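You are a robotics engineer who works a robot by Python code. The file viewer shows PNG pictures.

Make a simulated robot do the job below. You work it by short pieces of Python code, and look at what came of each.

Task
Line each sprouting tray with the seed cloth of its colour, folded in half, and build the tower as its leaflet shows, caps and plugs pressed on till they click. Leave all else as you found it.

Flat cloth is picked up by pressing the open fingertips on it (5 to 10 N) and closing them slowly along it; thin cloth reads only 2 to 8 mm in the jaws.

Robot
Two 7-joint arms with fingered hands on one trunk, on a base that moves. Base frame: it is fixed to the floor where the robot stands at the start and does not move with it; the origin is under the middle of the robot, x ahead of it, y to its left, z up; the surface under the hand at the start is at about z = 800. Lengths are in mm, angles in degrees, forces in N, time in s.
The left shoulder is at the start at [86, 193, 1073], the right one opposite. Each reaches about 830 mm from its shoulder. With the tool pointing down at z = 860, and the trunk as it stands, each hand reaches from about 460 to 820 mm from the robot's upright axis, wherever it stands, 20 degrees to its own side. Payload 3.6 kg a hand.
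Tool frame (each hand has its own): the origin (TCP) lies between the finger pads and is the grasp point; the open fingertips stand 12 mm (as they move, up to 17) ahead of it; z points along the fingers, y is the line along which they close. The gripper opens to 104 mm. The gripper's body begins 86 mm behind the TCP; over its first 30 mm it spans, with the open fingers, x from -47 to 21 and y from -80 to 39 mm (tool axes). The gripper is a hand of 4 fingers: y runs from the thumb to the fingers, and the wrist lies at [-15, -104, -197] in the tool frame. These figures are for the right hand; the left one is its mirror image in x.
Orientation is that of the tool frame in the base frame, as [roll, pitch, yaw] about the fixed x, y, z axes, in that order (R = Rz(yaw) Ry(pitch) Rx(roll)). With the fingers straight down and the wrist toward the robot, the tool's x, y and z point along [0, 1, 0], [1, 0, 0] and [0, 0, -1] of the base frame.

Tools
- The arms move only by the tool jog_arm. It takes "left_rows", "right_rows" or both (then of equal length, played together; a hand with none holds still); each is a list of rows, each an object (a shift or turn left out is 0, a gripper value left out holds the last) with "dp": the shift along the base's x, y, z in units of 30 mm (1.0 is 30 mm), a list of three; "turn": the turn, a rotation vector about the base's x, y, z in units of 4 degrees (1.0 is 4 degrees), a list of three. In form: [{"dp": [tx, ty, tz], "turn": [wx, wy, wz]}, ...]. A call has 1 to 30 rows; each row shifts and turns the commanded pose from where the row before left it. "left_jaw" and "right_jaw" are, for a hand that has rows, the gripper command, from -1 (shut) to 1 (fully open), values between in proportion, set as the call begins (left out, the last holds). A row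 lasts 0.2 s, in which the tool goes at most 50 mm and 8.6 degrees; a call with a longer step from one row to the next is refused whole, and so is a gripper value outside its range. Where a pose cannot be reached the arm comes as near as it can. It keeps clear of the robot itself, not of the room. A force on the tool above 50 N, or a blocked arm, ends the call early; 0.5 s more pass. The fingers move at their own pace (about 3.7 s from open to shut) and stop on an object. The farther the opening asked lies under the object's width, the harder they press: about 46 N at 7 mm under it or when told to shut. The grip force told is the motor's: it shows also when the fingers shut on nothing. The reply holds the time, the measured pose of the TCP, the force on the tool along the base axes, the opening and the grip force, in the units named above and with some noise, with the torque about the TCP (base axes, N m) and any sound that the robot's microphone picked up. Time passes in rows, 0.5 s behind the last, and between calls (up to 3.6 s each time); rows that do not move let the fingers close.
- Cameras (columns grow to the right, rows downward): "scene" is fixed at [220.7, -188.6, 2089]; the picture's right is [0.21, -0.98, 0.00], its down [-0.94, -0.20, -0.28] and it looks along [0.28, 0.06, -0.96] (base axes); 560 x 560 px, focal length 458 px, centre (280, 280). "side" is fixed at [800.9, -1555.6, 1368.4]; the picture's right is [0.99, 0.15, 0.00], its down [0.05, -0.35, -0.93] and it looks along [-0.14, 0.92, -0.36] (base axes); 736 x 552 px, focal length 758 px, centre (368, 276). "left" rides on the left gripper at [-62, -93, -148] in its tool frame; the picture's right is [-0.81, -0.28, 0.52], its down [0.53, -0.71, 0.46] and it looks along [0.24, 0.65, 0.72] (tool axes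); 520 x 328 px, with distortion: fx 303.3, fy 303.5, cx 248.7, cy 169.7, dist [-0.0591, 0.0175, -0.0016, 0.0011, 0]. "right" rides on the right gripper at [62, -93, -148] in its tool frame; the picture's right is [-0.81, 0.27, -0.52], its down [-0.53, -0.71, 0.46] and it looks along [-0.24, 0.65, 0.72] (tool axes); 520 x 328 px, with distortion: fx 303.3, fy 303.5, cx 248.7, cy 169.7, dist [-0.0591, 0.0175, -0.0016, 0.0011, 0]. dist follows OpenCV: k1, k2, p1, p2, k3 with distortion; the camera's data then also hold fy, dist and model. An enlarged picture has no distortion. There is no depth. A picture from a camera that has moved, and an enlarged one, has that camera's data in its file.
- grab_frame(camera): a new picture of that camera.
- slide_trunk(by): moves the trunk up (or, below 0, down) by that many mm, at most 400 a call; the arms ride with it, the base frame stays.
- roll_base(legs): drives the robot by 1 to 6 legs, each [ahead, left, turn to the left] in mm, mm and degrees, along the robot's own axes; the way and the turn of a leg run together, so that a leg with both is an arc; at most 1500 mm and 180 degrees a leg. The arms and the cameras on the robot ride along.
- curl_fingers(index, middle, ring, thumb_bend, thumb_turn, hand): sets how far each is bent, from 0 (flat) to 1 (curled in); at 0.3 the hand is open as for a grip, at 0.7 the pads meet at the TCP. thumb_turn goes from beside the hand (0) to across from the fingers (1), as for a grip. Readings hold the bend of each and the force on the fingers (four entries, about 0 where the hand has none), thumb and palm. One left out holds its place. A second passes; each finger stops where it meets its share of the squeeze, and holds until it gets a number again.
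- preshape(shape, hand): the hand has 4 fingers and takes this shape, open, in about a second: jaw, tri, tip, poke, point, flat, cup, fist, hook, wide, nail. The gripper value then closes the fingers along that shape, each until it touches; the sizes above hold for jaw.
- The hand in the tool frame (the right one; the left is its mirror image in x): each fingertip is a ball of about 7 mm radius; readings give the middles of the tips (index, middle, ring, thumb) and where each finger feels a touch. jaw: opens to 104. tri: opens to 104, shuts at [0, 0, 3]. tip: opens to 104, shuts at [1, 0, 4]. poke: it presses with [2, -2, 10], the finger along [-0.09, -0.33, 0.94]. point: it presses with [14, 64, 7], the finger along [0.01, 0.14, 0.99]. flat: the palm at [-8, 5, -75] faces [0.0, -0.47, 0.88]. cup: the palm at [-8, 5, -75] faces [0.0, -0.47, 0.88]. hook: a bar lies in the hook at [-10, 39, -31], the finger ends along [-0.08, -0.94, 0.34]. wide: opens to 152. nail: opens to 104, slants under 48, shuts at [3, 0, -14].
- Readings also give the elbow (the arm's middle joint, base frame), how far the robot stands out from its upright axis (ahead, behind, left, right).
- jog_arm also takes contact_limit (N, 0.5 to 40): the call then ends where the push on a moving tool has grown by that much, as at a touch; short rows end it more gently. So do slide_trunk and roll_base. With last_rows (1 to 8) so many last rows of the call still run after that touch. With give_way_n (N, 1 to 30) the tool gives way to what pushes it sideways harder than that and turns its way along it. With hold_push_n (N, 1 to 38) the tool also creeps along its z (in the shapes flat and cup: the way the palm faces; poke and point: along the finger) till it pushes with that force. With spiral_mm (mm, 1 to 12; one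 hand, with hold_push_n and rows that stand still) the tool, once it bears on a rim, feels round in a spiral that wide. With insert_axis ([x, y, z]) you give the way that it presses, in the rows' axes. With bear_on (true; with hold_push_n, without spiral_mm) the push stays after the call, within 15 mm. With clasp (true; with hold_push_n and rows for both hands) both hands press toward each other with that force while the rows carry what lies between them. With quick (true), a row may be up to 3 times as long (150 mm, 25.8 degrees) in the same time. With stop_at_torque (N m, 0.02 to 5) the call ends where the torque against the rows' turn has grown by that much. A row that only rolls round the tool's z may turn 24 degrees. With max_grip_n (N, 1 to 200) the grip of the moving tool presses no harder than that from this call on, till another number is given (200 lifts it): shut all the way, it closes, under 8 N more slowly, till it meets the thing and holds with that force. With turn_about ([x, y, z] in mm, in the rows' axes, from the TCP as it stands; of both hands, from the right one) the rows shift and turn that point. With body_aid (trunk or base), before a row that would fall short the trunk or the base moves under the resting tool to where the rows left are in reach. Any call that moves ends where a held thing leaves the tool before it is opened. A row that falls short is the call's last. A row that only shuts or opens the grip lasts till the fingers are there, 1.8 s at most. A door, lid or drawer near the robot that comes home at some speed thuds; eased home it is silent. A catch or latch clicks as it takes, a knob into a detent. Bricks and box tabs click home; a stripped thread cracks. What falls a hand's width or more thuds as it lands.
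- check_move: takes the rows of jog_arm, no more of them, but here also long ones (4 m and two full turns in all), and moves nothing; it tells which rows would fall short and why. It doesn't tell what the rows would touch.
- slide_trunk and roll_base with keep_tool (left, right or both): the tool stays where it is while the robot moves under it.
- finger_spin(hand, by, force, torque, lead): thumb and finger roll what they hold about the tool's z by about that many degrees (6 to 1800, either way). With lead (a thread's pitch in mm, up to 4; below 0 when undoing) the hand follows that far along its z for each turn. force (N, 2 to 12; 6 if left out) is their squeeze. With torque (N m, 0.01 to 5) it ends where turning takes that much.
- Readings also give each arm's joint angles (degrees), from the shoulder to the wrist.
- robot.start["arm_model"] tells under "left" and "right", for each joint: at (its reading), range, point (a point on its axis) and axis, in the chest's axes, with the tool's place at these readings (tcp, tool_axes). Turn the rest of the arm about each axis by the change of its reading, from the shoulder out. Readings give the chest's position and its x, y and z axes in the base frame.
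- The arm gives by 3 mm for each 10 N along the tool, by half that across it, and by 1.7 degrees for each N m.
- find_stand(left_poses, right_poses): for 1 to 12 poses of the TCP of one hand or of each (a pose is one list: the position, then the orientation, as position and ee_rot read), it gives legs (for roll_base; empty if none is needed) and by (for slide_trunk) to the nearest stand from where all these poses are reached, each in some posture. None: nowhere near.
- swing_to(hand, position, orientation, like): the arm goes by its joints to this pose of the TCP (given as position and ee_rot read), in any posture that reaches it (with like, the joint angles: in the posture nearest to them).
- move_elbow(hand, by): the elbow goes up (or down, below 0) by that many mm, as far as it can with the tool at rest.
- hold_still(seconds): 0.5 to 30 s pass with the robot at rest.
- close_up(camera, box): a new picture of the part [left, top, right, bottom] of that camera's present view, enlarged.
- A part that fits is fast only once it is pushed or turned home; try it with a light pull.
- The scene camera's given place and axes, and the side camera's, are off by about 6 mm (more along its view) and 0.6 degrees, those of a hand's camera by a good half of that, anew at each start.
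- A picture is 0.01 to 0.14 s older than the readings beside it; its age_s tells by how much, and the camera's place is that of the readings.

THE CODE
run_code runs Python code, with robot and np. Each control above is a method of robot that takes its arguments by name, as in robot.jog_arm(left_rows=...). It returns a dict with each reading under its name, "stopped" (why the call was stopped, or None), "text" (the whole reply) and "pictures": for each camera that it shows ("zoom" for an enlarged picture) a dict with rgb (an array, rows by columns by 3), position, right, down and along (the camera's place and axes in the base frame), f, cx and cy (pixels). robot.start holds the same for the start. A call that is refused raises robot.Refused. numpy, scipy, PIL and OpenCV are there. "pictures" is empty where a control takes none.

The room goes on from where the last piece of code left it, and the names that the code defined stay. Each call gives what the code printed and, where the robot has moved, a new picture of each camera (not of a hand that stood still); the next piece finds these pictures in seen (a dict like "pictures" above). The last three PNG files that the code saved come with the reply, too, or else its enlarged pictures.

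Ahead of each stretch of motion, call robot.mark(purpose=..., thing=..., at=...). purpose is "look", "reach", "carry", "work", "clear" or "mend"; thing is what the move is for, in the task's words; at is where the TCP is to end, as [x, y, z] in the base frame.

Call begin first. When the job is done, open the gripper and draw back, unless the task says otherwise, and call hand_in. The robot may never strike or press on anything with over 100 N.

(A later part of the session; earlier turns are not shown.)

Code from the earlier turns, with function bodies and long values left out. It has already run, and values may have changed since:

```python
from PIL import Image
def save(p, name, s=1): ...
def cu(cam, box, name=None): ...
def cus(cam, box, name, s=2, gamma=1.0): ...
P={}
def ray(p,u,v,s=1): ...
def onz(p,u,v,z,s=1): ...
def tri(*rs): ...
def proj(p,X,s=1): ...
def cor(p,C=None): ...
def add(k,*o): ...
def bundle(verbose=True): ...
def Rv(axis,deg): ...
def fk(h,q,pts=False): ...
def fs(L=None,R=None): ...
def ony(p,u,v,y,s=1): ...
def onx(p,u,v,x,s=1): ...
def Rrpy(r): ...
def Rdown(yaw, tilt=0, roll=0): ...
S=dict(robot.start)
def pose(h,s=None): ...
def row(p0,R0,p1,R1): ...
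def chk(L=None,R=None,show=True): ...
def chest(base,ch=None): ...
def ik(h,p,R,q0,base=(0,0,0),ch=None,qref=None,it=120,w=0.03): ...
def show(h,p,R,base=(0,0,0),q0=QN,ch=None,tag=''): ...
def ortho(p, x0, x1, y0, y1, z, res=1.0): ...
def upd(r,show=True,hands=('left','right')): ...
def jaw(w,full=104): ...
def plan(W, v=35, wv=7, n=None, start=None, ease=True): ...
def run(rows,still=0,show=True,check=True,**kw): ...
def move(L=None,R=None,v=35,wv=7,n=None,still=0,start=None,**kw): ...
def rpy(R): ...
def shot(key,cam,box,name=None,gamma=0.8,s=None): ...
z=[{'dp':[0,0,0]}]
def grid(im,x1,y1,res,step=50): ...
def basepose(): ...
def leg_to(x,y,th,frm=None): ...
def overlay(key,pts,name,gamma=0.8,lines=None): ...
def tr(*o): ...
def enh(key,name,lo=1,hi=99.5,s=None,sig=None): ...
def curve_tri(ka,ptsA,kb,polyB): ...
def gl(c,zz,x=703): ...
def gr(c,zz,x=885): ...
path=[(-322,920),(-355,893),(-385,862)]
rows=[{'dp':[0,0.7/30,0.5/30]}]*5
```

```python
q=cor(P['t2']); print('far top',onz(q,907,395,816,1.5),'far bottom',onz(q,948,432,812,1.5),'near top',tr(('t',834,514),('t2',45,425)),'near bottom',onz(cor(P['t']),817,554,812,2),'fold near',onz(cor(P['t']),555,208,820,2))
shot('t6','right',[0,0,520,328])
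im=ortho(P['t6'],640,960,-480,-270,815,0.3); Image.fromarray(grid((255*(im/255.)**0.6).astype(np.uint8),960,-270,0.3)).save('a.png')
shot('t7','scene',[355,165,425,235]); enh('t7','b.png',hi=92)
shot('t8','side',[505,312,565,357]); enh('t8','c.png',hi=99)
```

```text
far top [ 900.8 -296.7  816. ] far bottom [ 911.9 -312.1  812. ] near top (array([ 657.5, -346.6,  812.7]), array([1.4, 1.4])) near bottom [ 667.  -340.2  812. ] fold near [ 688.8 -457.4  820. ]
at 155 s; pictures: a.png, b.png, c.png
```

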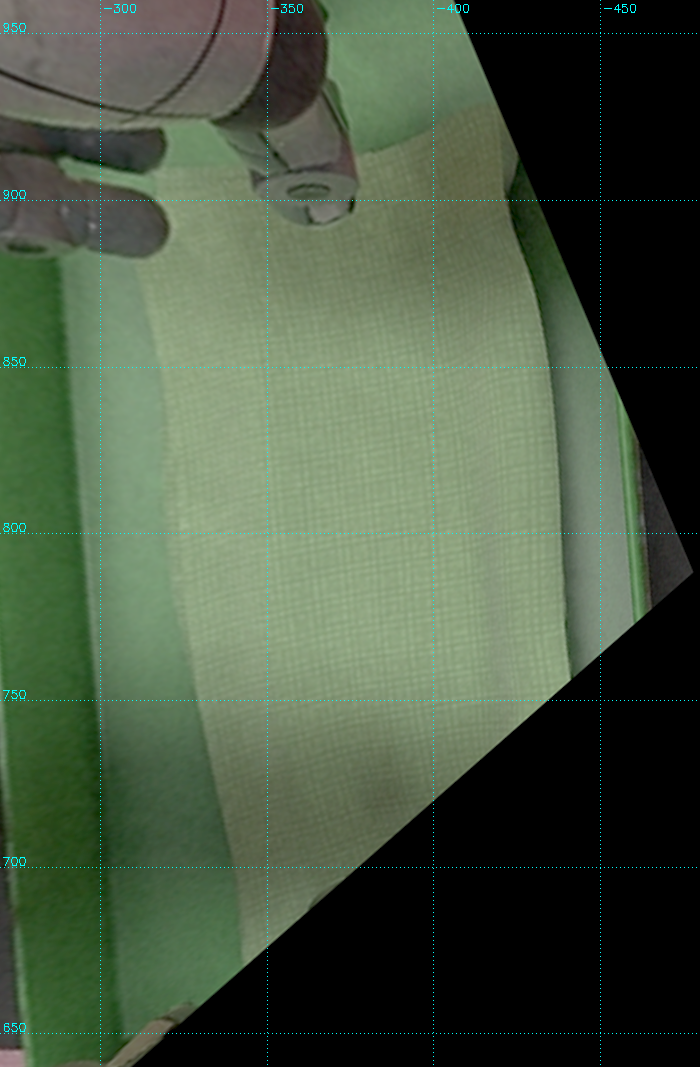

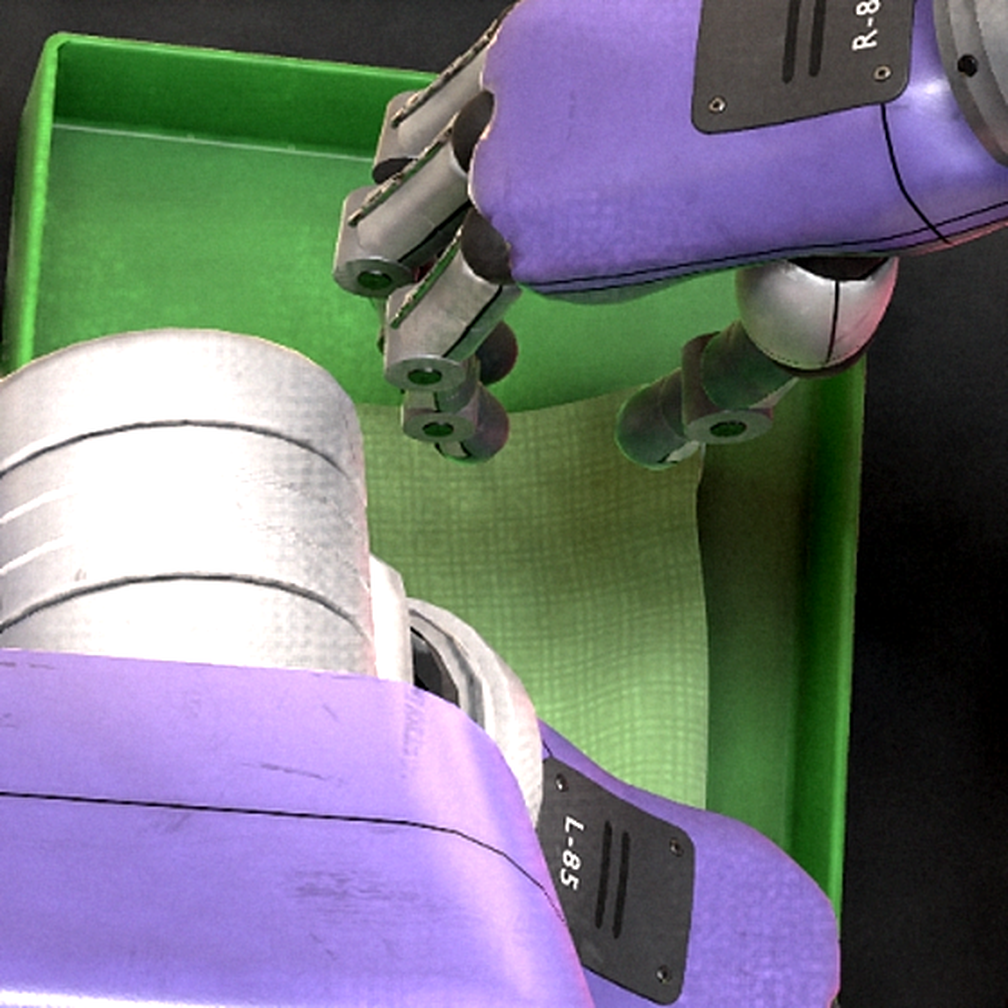

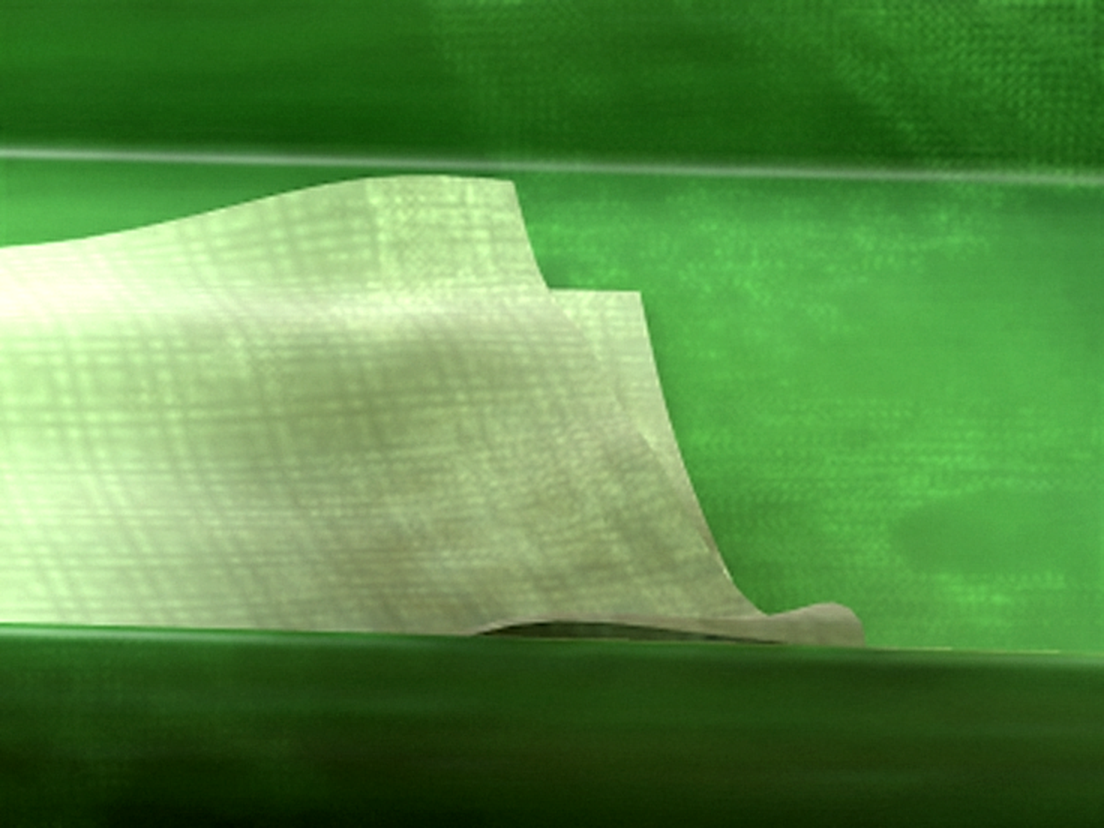

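```python
for b in [(298,-430,2),(298,-430,6)]:
  for (y,zz) in [(-520,960),(-650,828)]:
    show('left',[733,y+5,zz],Rdown(-3.5),b,tag=b,q0=S['left_joint angles']); show('right',[912,y-5,zz],Rdown(176.5),b,tag=b,q0=S['right_joint angles'])
robot.mark(purpose='reach',thing='pink seed cloth',at=[596,-280,812])
r=upd(robot.roll_base(legs=[leg_to(8,-135,-2)]))
r=move(L=[([421,-262.5,850],Rdown(-5)),([421,-262.5,824],Rdown(-5))],R=[([596,-280,850],Rdown(175)),([596,-280,824],Rdown(175))],v=14,n=9,left_jaw=jaw(58),right_jaw=jaw(58))
shot('pa','side',[215,255,405,365],'b.png',0.9)
shot('t3','right',[0,0,520,328],'c.png',0.8); shot('t','left',[0,0,520,328],'a.png',0.8)
```

```text
(298, -430, 2) left [ 733 -515  960] q [118.  18. -67. 102.  96. -76. -13.] err 0.0 0.0 marg 39 d 425 elb [ 679. -153. 1050.]
(298, -430, 2) right [ 912 -525  960] q [118.  31. -60.  65. 103. -89. -49.] err 0.0 0.0 marg 26 d 536 elb [ 676. -749. 1058.]
(298, -430, 2) left [ 733 -645  828] q [107.  -2. -78.  83.  80. -64. -15.] err 0.0 0.0 marg 21 d 488 elb [ 677. -266.  985.]
(298, -430, 2) right [ 912 -655  828] q [103.  42. -56.  59. 102. -86. -72.] err 0.0 0.0 marg 29 d 550 elb [ 635. -800.  997.]
(298, -430, 6) left [ 733 -515  960] q [118.  12. -68.  98.  97. -76. -15.] err 0.0 0.0 marg 35 d 439 elb [ 668. -156. 1053.]
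(298, -430, 6) right [ 912 -525  960] q [117.  38. -59.  70. 103. -88. -47.] err 0.0 0.0 marg 27 d 524 elb [ 682. -757. 1054.]
(298, -430, 6) left [ 733 -645  828] q [107.  -8. -79.  78.  82. -64. -18.] err 0.0 0.0 marg 15 d 502 elb [ 663. -269.  990.]
(298, -430, 6) right [ 912 -655  828] q [100.  49. -54.  64. 103. -86. -70.] err 0.0 0.0 marg 29 d 539 elb [ 637. -808.  996.]
left [ 411.8 -313.6  901.1] [-179.8    0.1   -8.2] F [-0.2 -0.1  0.6] T [0.04, -0.04, -0.01] w 17.9 g 0.1 ff [0.0, 0.1, 0.0, 0.0, 0.0, 0.0] q [110, 8, -70, 98, 84, -74, -10] elb [406.0, 58.0, 1006.0]
right [ 580.7 -332.9  900.9] [-179.6    0.   171.8] F [-0.3 -0.1  0.6] T [-0.02, -0.04, 0.0] w 20.3 g 0.0 ff [0.1, 0.0, 0.0, 0.0, 0.0, 0.0] q [102, 39, -47, 76, 96, -91, -52] elb [324.0, -521.0, 998.0]
t 157.2 base [9.2, -134.1, -2.0] chest [74.9, -136.8, 1085.5] stopped None
left [ 422.7 -263.5  822.9] [-179.9    0.    -5.2] F [ 0.2 -0.4  0.2] T [0.06, 0.01, -0.02] w 55.8 g 0.1 ff [0.0, 0.0, 0.0, 0.0, 0.0, 0.0] q [100, 18, -72, 105, 78, -68, -13] elb [385.0, 115.0, 958.0]
right [ 597.6 -280.9  822.7] [-179.9    0.1  174.9] F [-0.1 -0.3  0.6] T [0.0, -0.02, -0.01] w 55.4 g 0.2 ff [0.0, 0.0, 0.1, 0.0, 0.1, 0.1] q [97, 32, -50, 71, 90, -84, -57] elb [337.0, -484.0, 964.0]
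t 159.4 base [9.4, -134.2, -2.0] chest [76.6, -138.1, 1085.4] stopped None
  >> left joints allow a turn about the tool's z of [110.0, -160.0]
  >> right joints allow a turn about the tool's z of [120.0, -50.0]
at 159 s; pictures: scene, right, left, side, b.png, c.png, a.png
```

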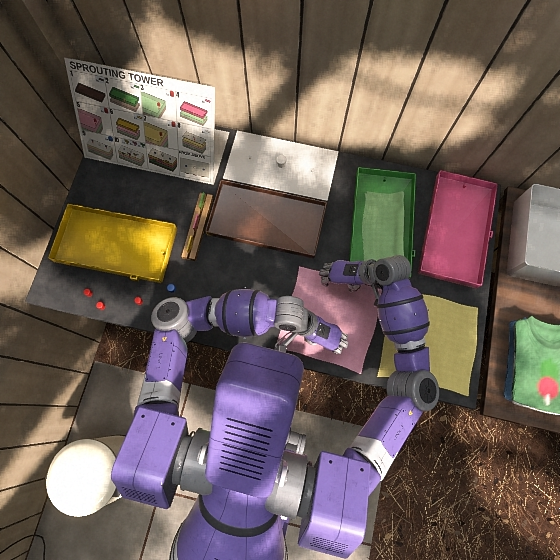

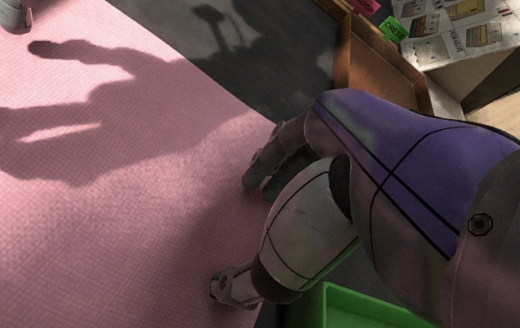

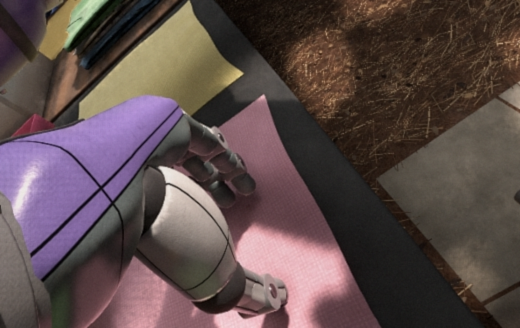

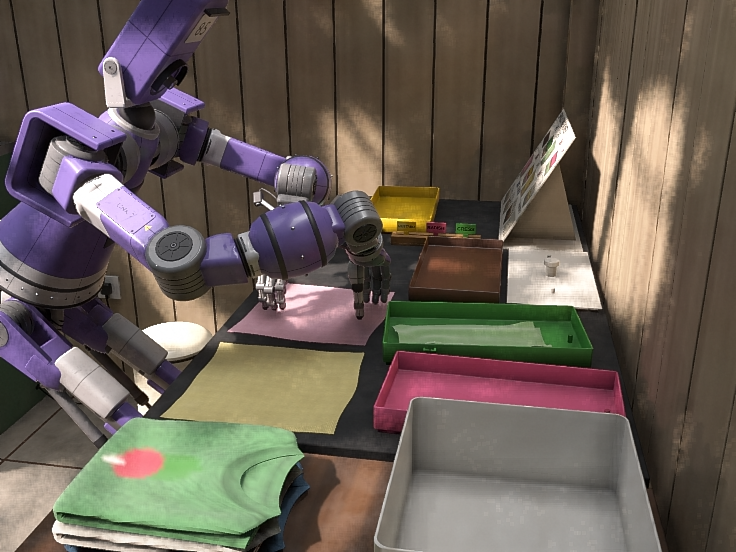

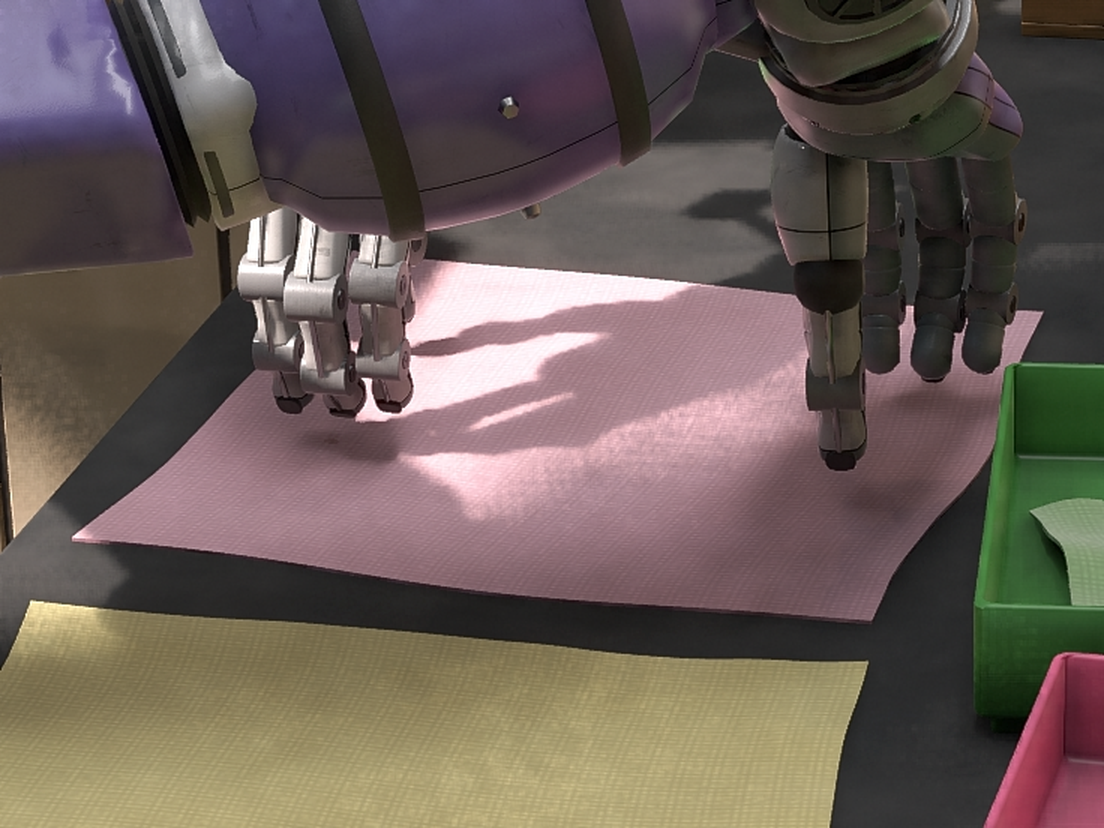

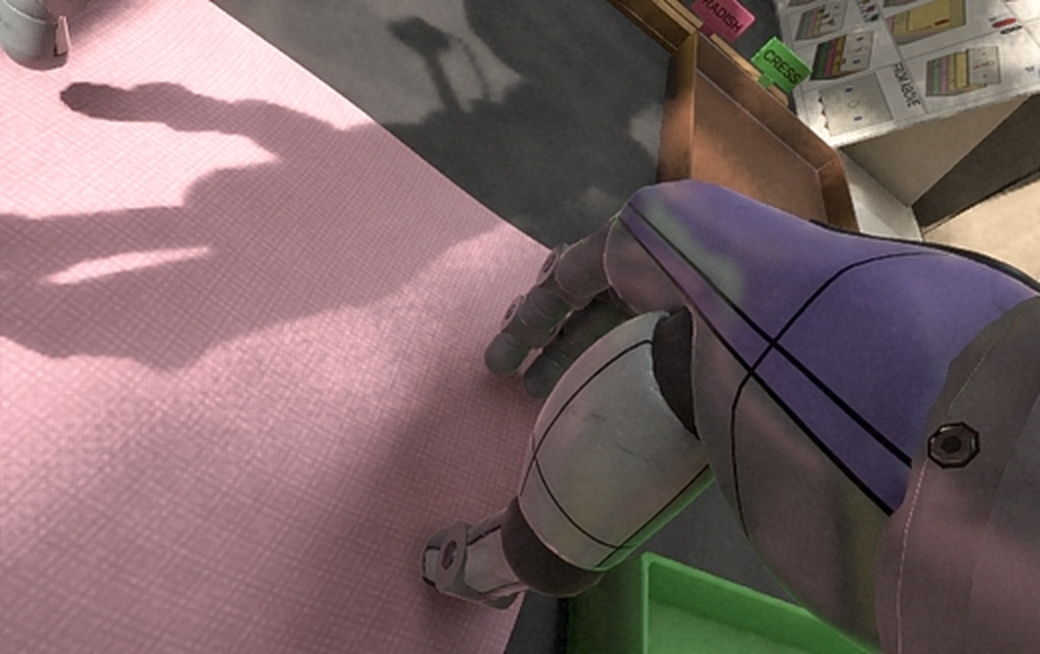

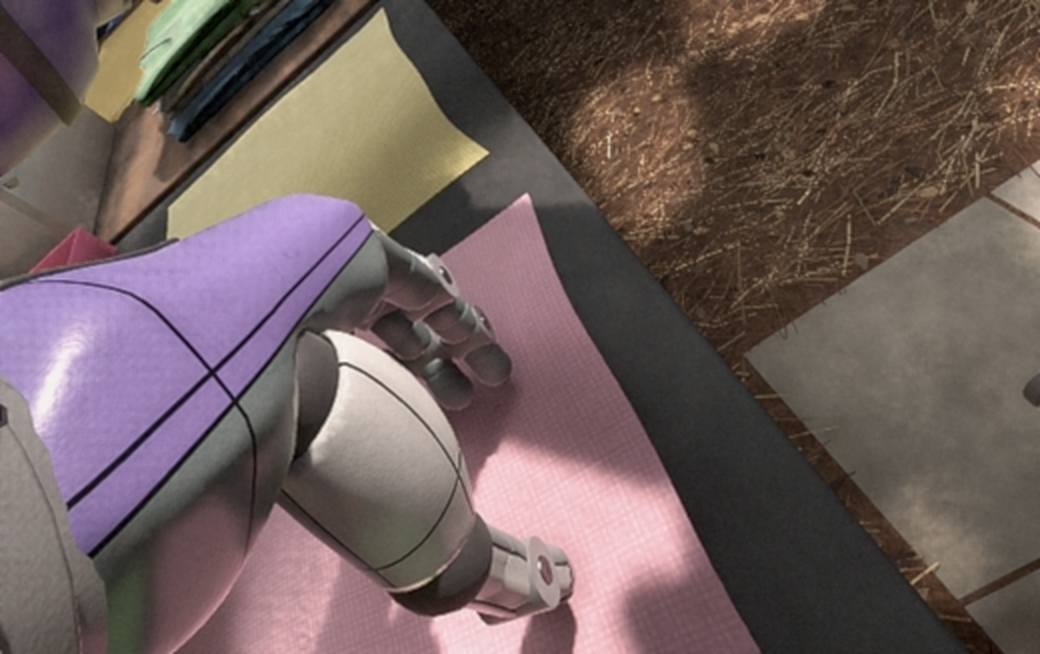

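```python
r=robot.grab_frame(camera='scene'); Image.fromarray(r['pictures']['scene']['rgb']).resize((1008,1008),Image.LANCZOS).save('sc.png')
shot('pa2','side',[215,255,405,365],'sd.png')
r=robot.grab_frame(camera='side'); Image.fromarray(r['pictures']['side']['rgb']).resize((1104,828),Image.LANCZOS).save('sd0.png')
```

```text
at 159 s; pictures: sc.png, sd.png, sd0.png
```

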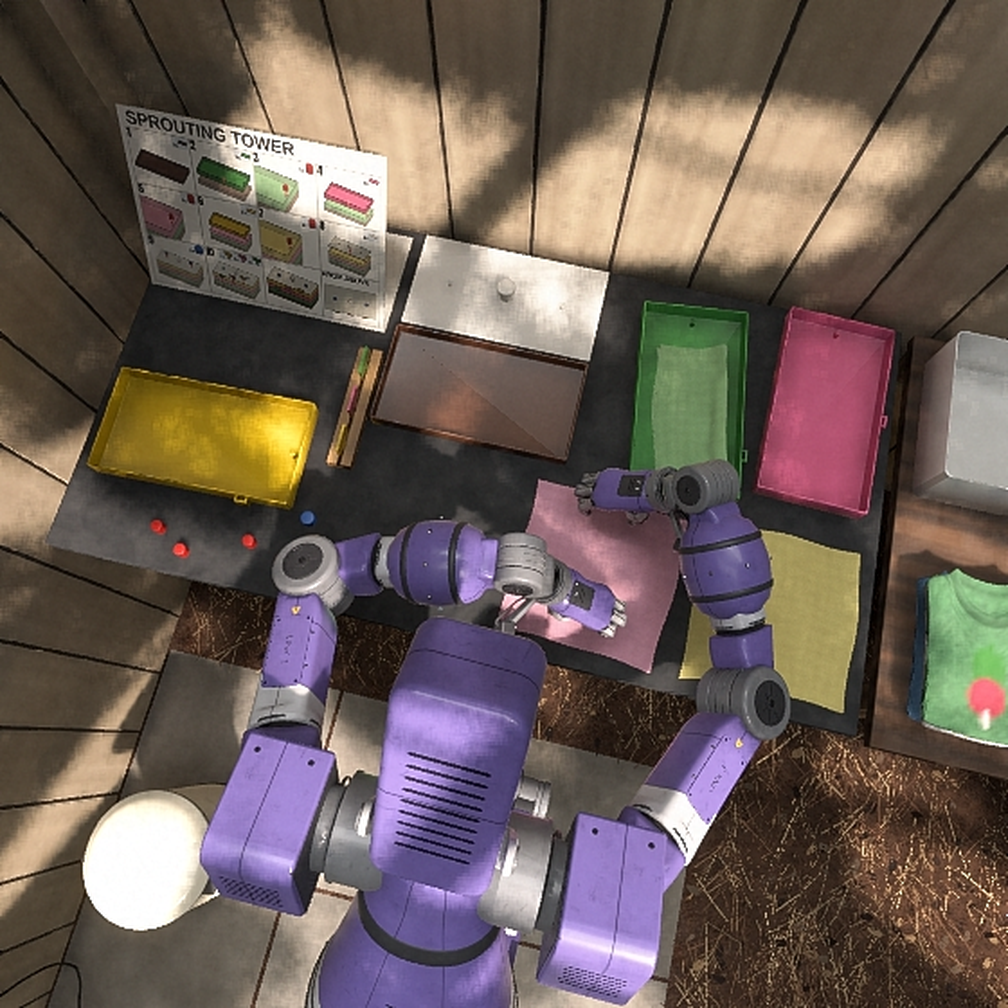

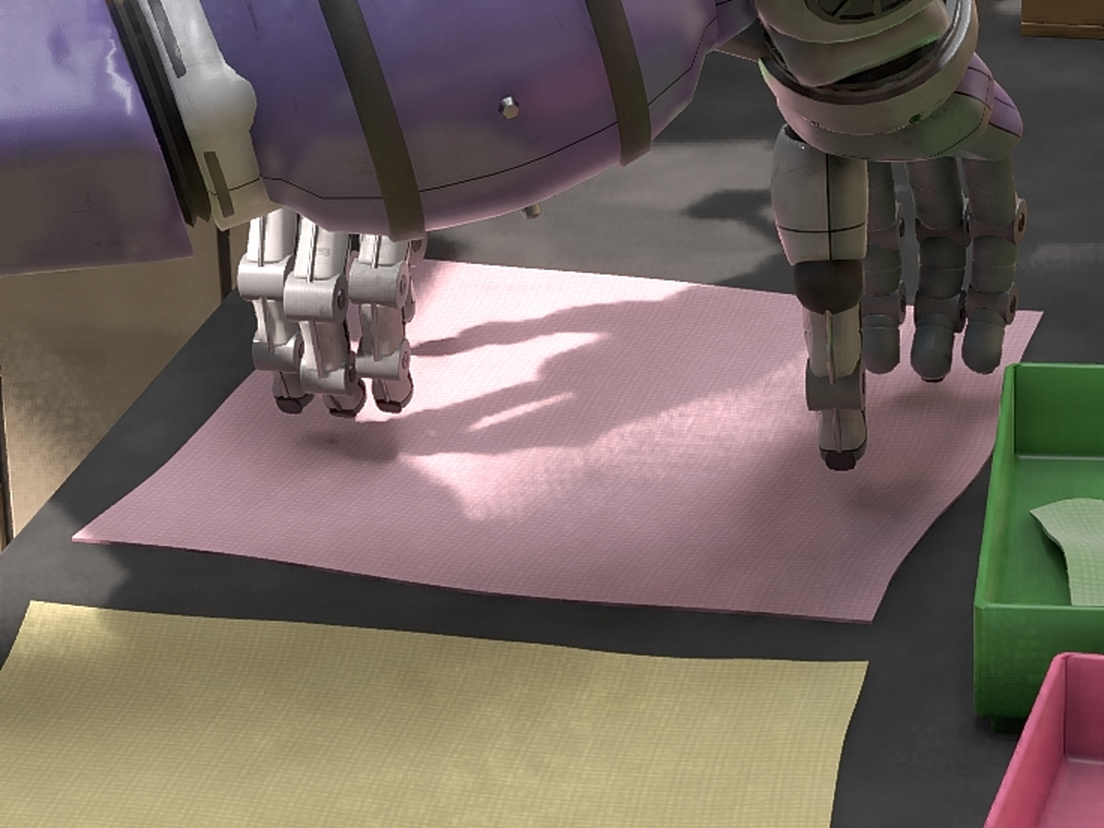

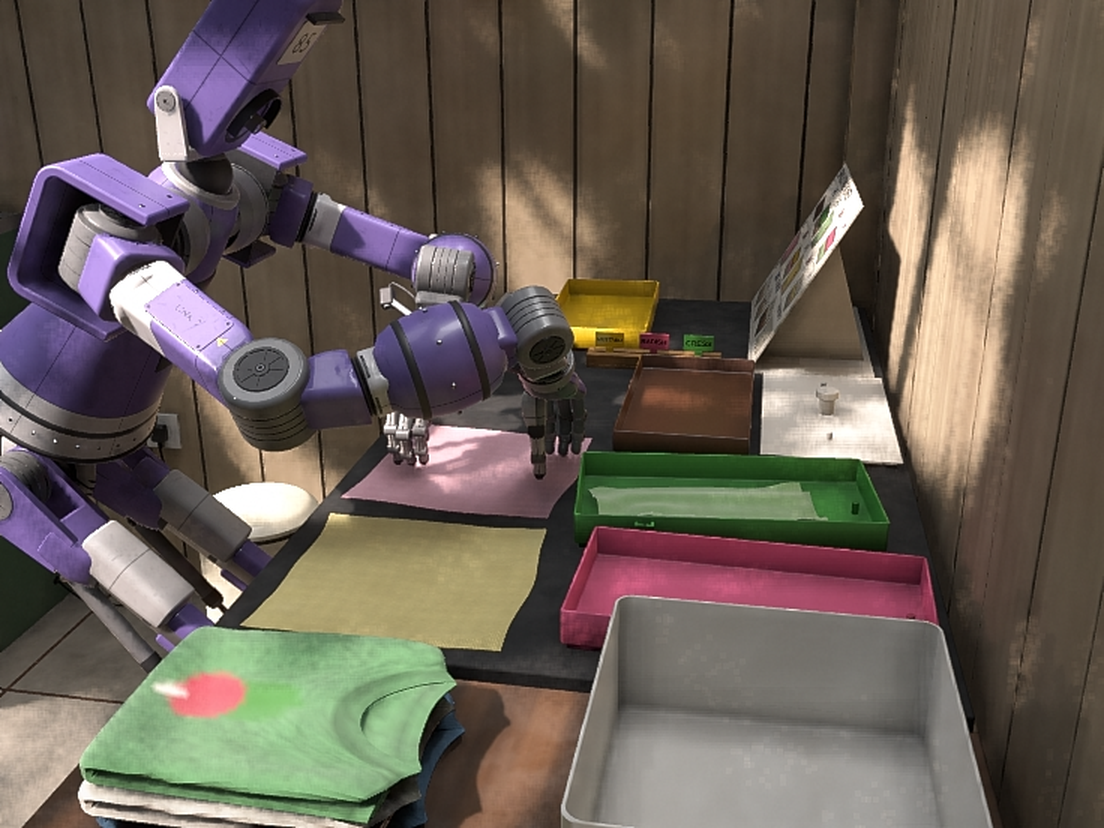

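```python
c=cor(P['pa2'])
for n,(u,v) in dict(nr=(75,540),a=(250,558),b=(450,590),c=(700,608),fr=(872,620),fl=(1042,312),d=(790,295),e=(600,274),f=(432,260)).items():
    print(n,onz(c,u,v,801.5,1.5).round(1))
robot.mark(purpose='reach',thing='pink seed cloth',at=[421,-262.5,812])
r=move(L=[([421.5,-262.7,814.5],Rdown(-5))],R=[([596.5,-280.3,814.5],Rdown(175))],n=3,show=False)
r=robot.jog_arm(left_rows=z*6,right_rows=z*6,hold_push_n=7.5,max_grip_n=16); upd(r)
```

```text
nr [ 367.7 -386.4  801.5]
a [ 424.3 -390.9  801.5]
b [ 489.6 -403.8  801.5]
c [ 565.5 -404.8  801.5]
fr [ 616.9 -405.2  801.5]
fl [ 636.6 -158.1  801.5]
d [ 548.1 -155.2  801.5]
e [ 478.4 -145.4  801.5]
f [ 416.5 -140.8  801.5]
left [ 421.  -263.4  812.5] [179.7  -0.2  -4.7] F [0.6 0.4 7.9] T [-0.1, -0.01, -0.03] w 57.9 g 0.1 ff [0.0, 0.1, 0.0, 0.1, 0.0, 0.0] q [99, 18, -73, 105, 76, -67, -13] elb [381.0, 117.0, 951.0]
right [ 597.  -280.   812.4] [179.8   0.1 175.1] F [-0.3 -1.3  7.7] T [0.08, -0.08, -0.06] w 57.3 g 0.1 ff [0.1, 0.1, 0.0, 0.0, 0.0, 0.0] q [96, 31, -49, 70, 90, -84, -58] elb [335.0, -483.0, 958.0]
t 162.1 base [9.4, -134.2, -2.0] chest [75.8, -137.8, 1085.5] stopped None
  >> left_mean force [0.75, -0.29, 6.15]
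  >> right_mean force [0.15, -0.44, 6.11]
  >> left joints allow a turn about the tool's z of [110.0, -160.0]
  >> right joints allow a turn about the tool's z of [120.0, -50.0]
at 162 s; pictures: scene, right, left, side
```

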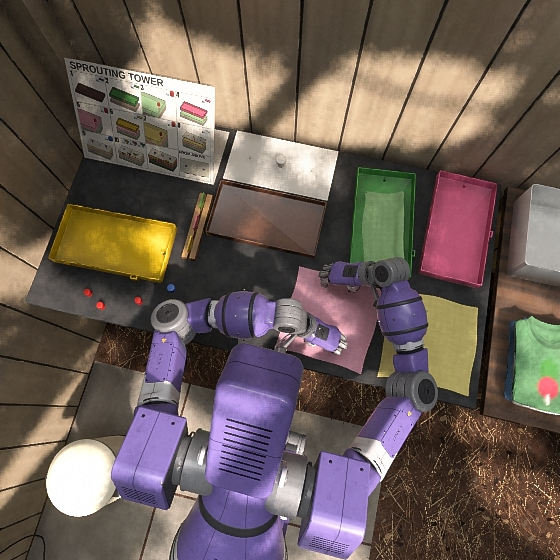

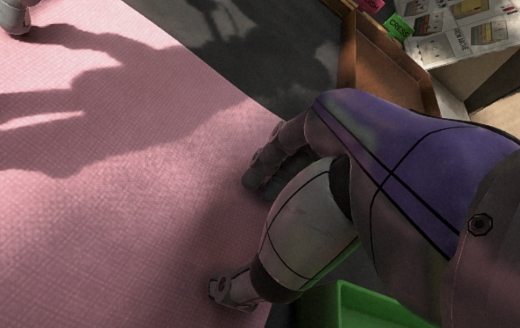

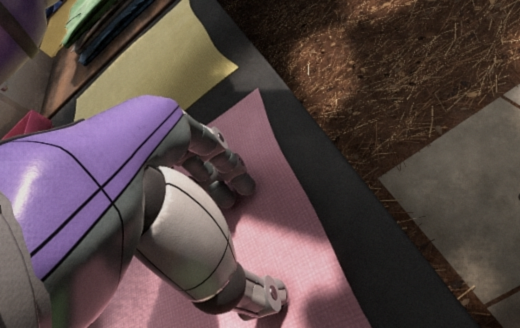

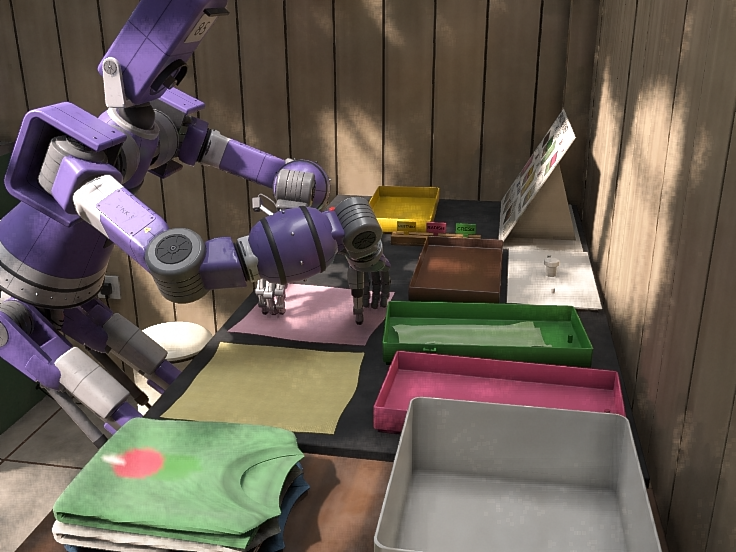

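```python
robot.mark(purpose='work',thing='pink seed cloth',at=[421,-263,812])
Lr=[{'turn':[-0.25/4,0,0]}]+z*2; Rr=[{'turn':[0.12/4,0,0]}]+z*2
r=robot.jog_arm(left_rows=Lr,right_rows=Rr,hold_push_n=7.5); upd(r)
r=robot.jog_arm(left_rows=z*6,right_rows=z*6,hold_push_n=7.5,left_jaw=jaw(28),right_jaw=jaw(28),max_grip_n=16); upd(r)
shot('pb','side',[215,255,405,365],'sd.png')
```

```text
left [ 421.1 -263.   812.4] [179.5  -0.5  -4.8] F [1.8 0.4 7.8] T [-0.04, -0.06, -0.01] w 57.6 g 0.1 ff [0.0, 0.1, 0.0, 0.1, 0.0, 0.0] q [98, 19, -73, 106, 76, -67, -13] elb [381.0, 118.0, 951.0]
right [ 596.7 -280.2  812.5] [179.7   0.1 175.1] F [-0.9 -1.6  7.5] T [0.03, -0.06, -0.08] w 57.3 g 0.0 ff [0.1, 0.1, 0.0, 0.1, 0.0, 0.1] q [96, 31, -49, 70, 90, -84, -58] elb [335.0, -483.0, 958.0]
t 163.0 base [9.4, -134.2, -2.0] chest [75.8, -137.9, 1085.5] stopped None
  >> left_mean force [1.41, 0.01, 7.86]
  >> right_mean force [-0.6, -1.41, 7.54]
  >> left joints allow a turn about the tool's z of [110.0, -160.0]
  >> right joints allow a turn about the tool's z of [120.0, -50.0]
left [ 420.9 -264.3  811.2] [179.7   0.1  -4.8] F [ 0.1 -0.8  0.3] T [0.08, 0.01, -0.03] w 20.0 g 15.9 ff [0.1, 0.0, 0.0, 0.1, 0.0, 0.0] q [98, 18, -73, 105, 76, -67, -13] elb [381.0, 116.0, 950.0]
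right [ 596.5 -279.   812.4] [179.4   0.  175.4] F [-0.3  0.6  2.7] T [0.02, -0.04, -0.04] w 24.5 g 0.1 ff [0.1, 0.1, 0.1, 0.0, 0.1, 0.1] q [96, 31, -49, 71, 90, -84, -59] elb [335.0, -483.0, 958.0]
t 164.7 base [9.4, -134.2, -2.0] chest [76.4, -138.1, 1085.4] stopped stopped in row 1 (right hand): the held thing left the tool; the commanded pose is now the measured one
  >> left joints allow a turn about the tool's z of [110.0, -160.0]
  >> right joints allow a turn about the tool's z of [120.0, -50.0]
  >> stopped in row 1 (right hand) the held thing left the tool; the commanded pose is now the measured one
at 165 s; pictures: scene, right, left, side, sd.png
```

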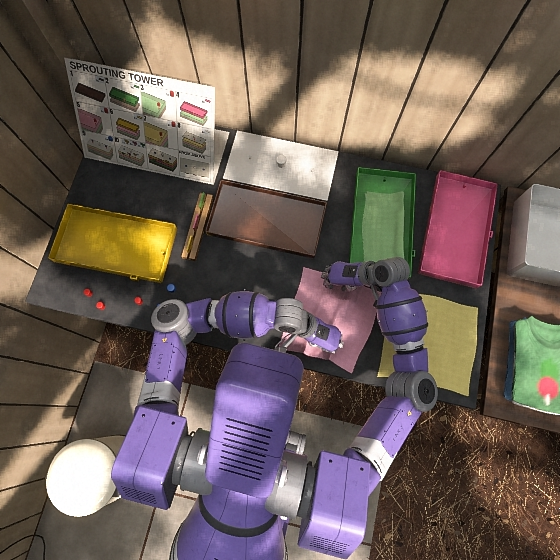

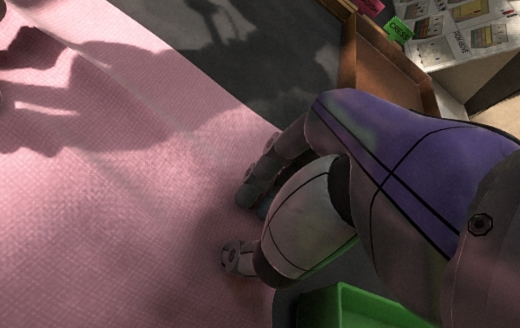

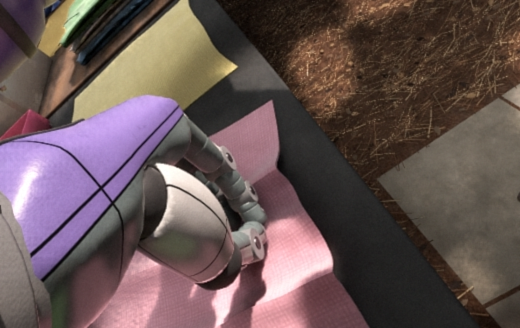

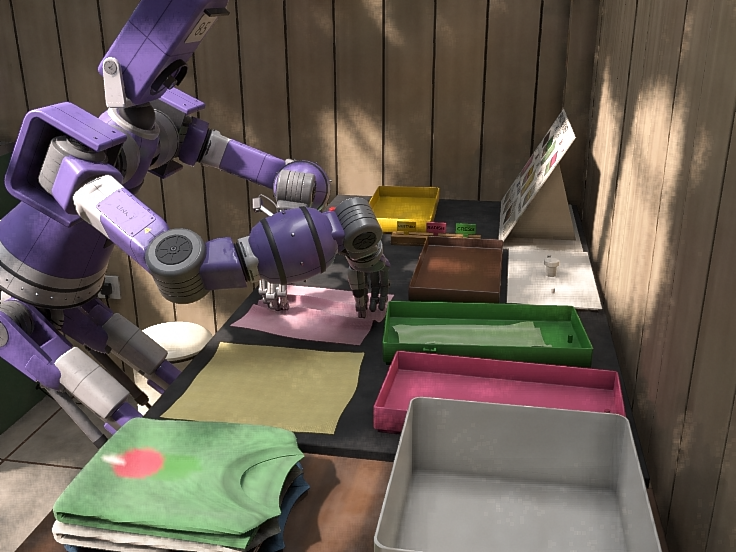

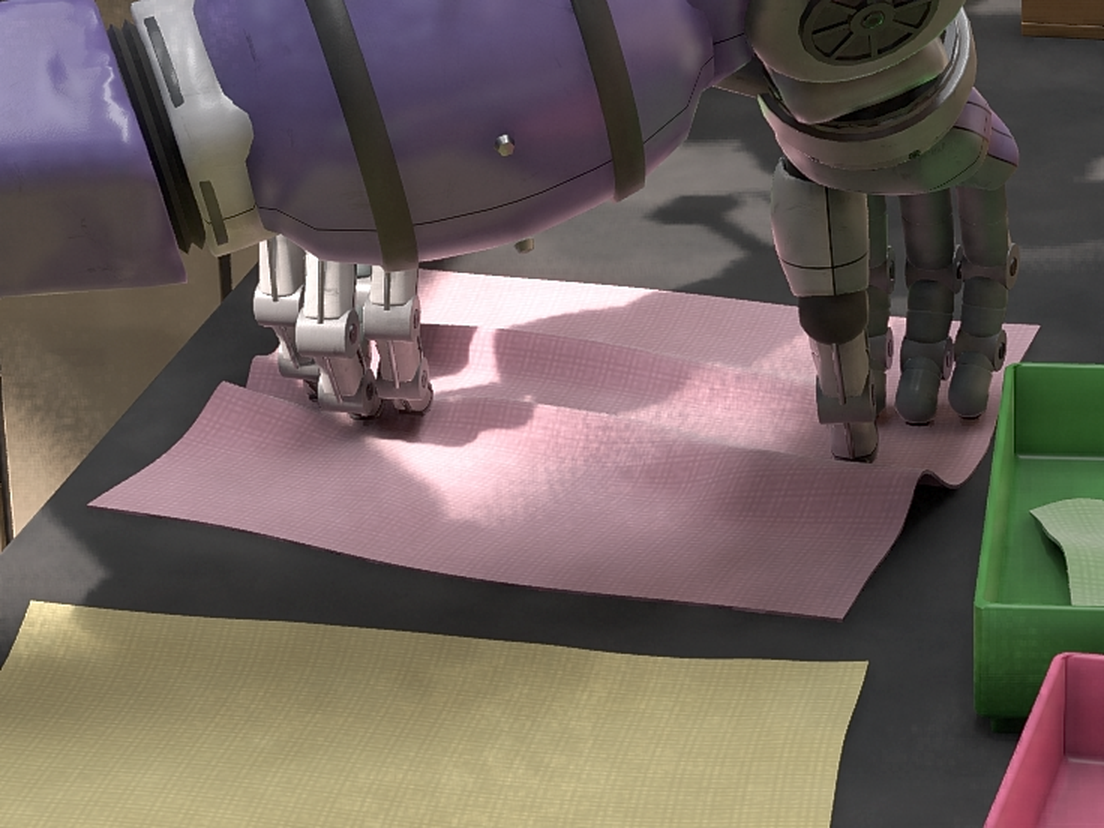

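```python
print(S['left_fingertips'],S['left_bend'],S['right_fingertips'],S['right_bend'])
shot('l1','left',[150,100,400,328],'l.png',gamma=0.7)
shot('r1','right',[130,100,380,328],'r.png',gamma=0.6)
shot('s1','scene',[255,250,400,385],'s.png')
```

```text
[[-6.5, 7.4, 0.5], [10.6, 16.2, 1.4], [26.7, 13.6, 0.4], [-2.4, -3.7, -1.5]] [0.71, 0.64, 0.65, 0.65, 1.0] [[6.0, 19.4, 3.9], [-11.6, 19.7, 3.1], [-27.9, 20.8, 0.5], [-0.9, -18.0, 2.7]] [0.6, 0.6, 0.59, 0.62, 1.0]
at 166 s; pictures: l.png, r.png, s.png
```

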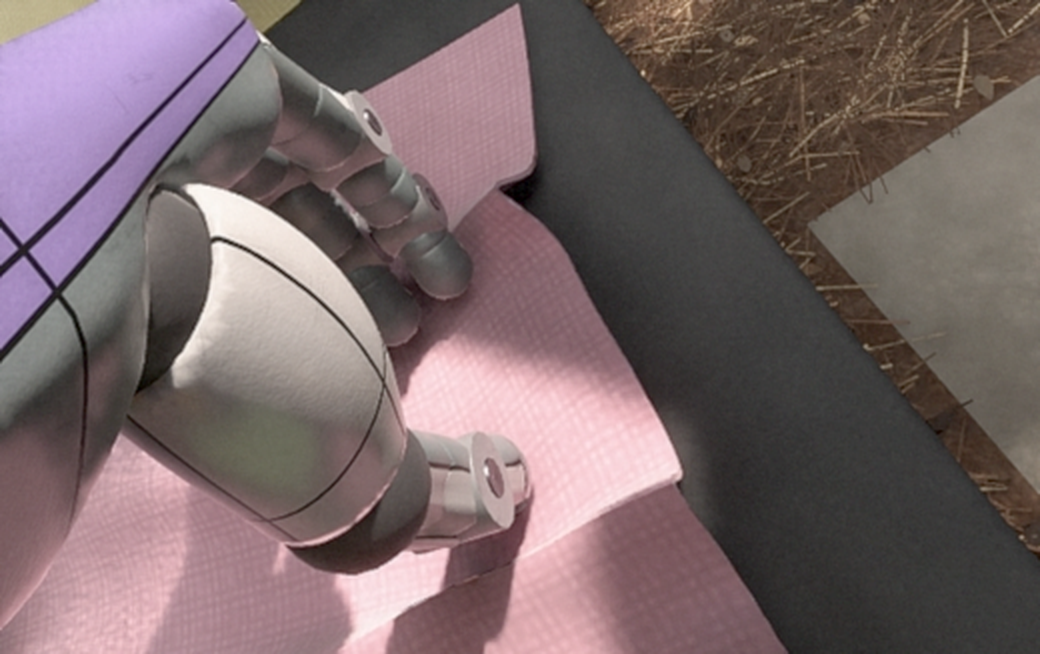

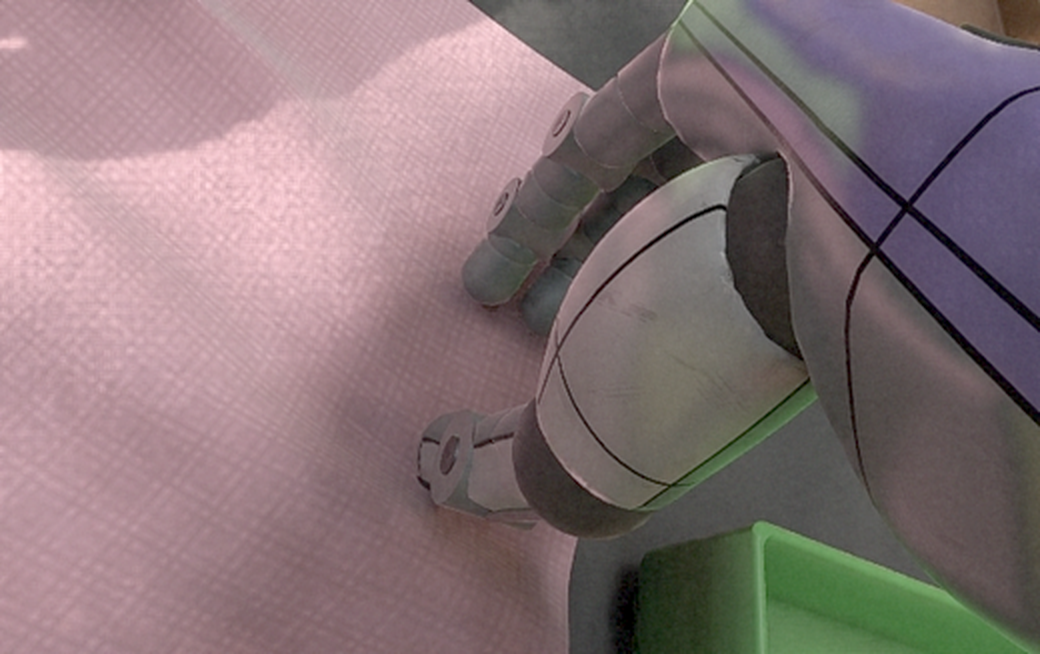

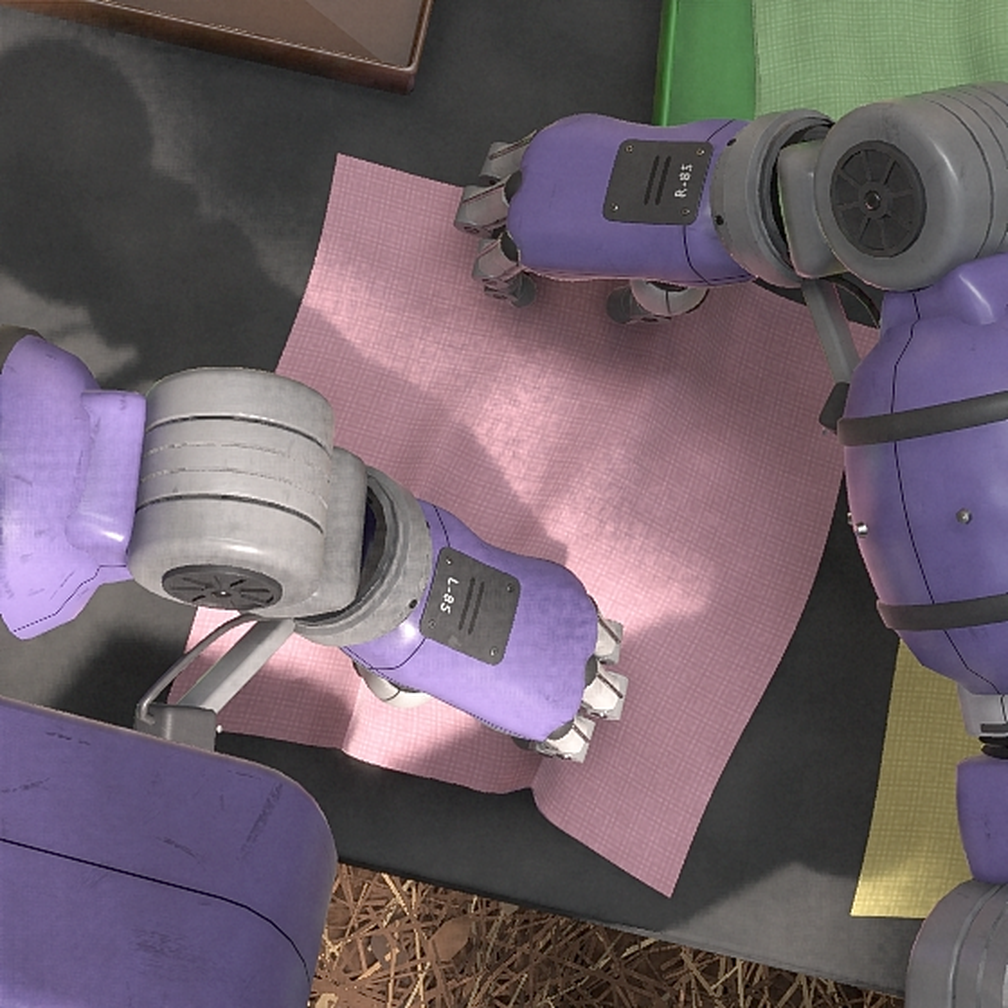

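```python
print(tr(('pb',220,383),('s1',535,790)), tr(('pb',220,383),('l1',500,188)))
print(tr(('pb',255,355),('s1',345,748)), tr(('s1',345,748),('l1',682,478)))
print('corner',tr(('pb',90,504),('s1',670,896),('l1',520,5)))
c=cor(P['pb'])
for n,(u,v) in dict(a=(250,530),b=(450,575),c=(700,605),fr=(843,618),fl=(1038,325),d=(790,303),e=(600,283),f=(425,268)).items():
    print(n,onz(c,u,v,801.5,1.5).round(1))
for n,(u,v) in dict(a=(540,400),b=(700,445),c=(930,472),d=(430,325),e=(620,340),f=(780,375)).items():
    print(n,onz(c,u,v,812,1.5).round(1))
im=ortho(P['s1'],340,660,-430,-110,805,0.33); Image.fromarray(grid(im,660,-110,0.33,25)).save('o.png')
r=robot.hold_still(seconds=0.5) if False else None
```

```text
(array([ 388.2, -296.2,  817.3]), array([1.3, 1.3])) (array([ 389.5, -293.8,  816.1]), array([3.2, 3.2]))
(array([ 384.8, -222.8,  798.4]), array([8.8, 8.8])) (array([ 392.2, -219.6,  807. ]), array([0.2, 0.2]))
corner (array([ 362.4, -356.9,  800.1]), array([0.2, 1. , 0.9]))
a [ 418.5 -371.4  801.5]
b [ 487.  -393.6  801.5]
c [ 565.1 -402.8  801.5]
fr [ 608.3 -405.2  801.5]
fl [ 636.7 -170.1  801.5]
d [ 549.4 -162.6  801.5]
e [ 480.3 -153.8  801.5]
f [ 416.  -148.8  801.5]
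a [ 489.2 -283.1  812. ]
b [ 547.2 -310.9  812. ]
c [ 621.6 -320.8  812. ]
d [ 438.1 -225.8  812. ]
e [ 504.  -229.4  812. ]
f [ 561.9 -251.2  812. ]
at 166 s; pictures: o.png
```

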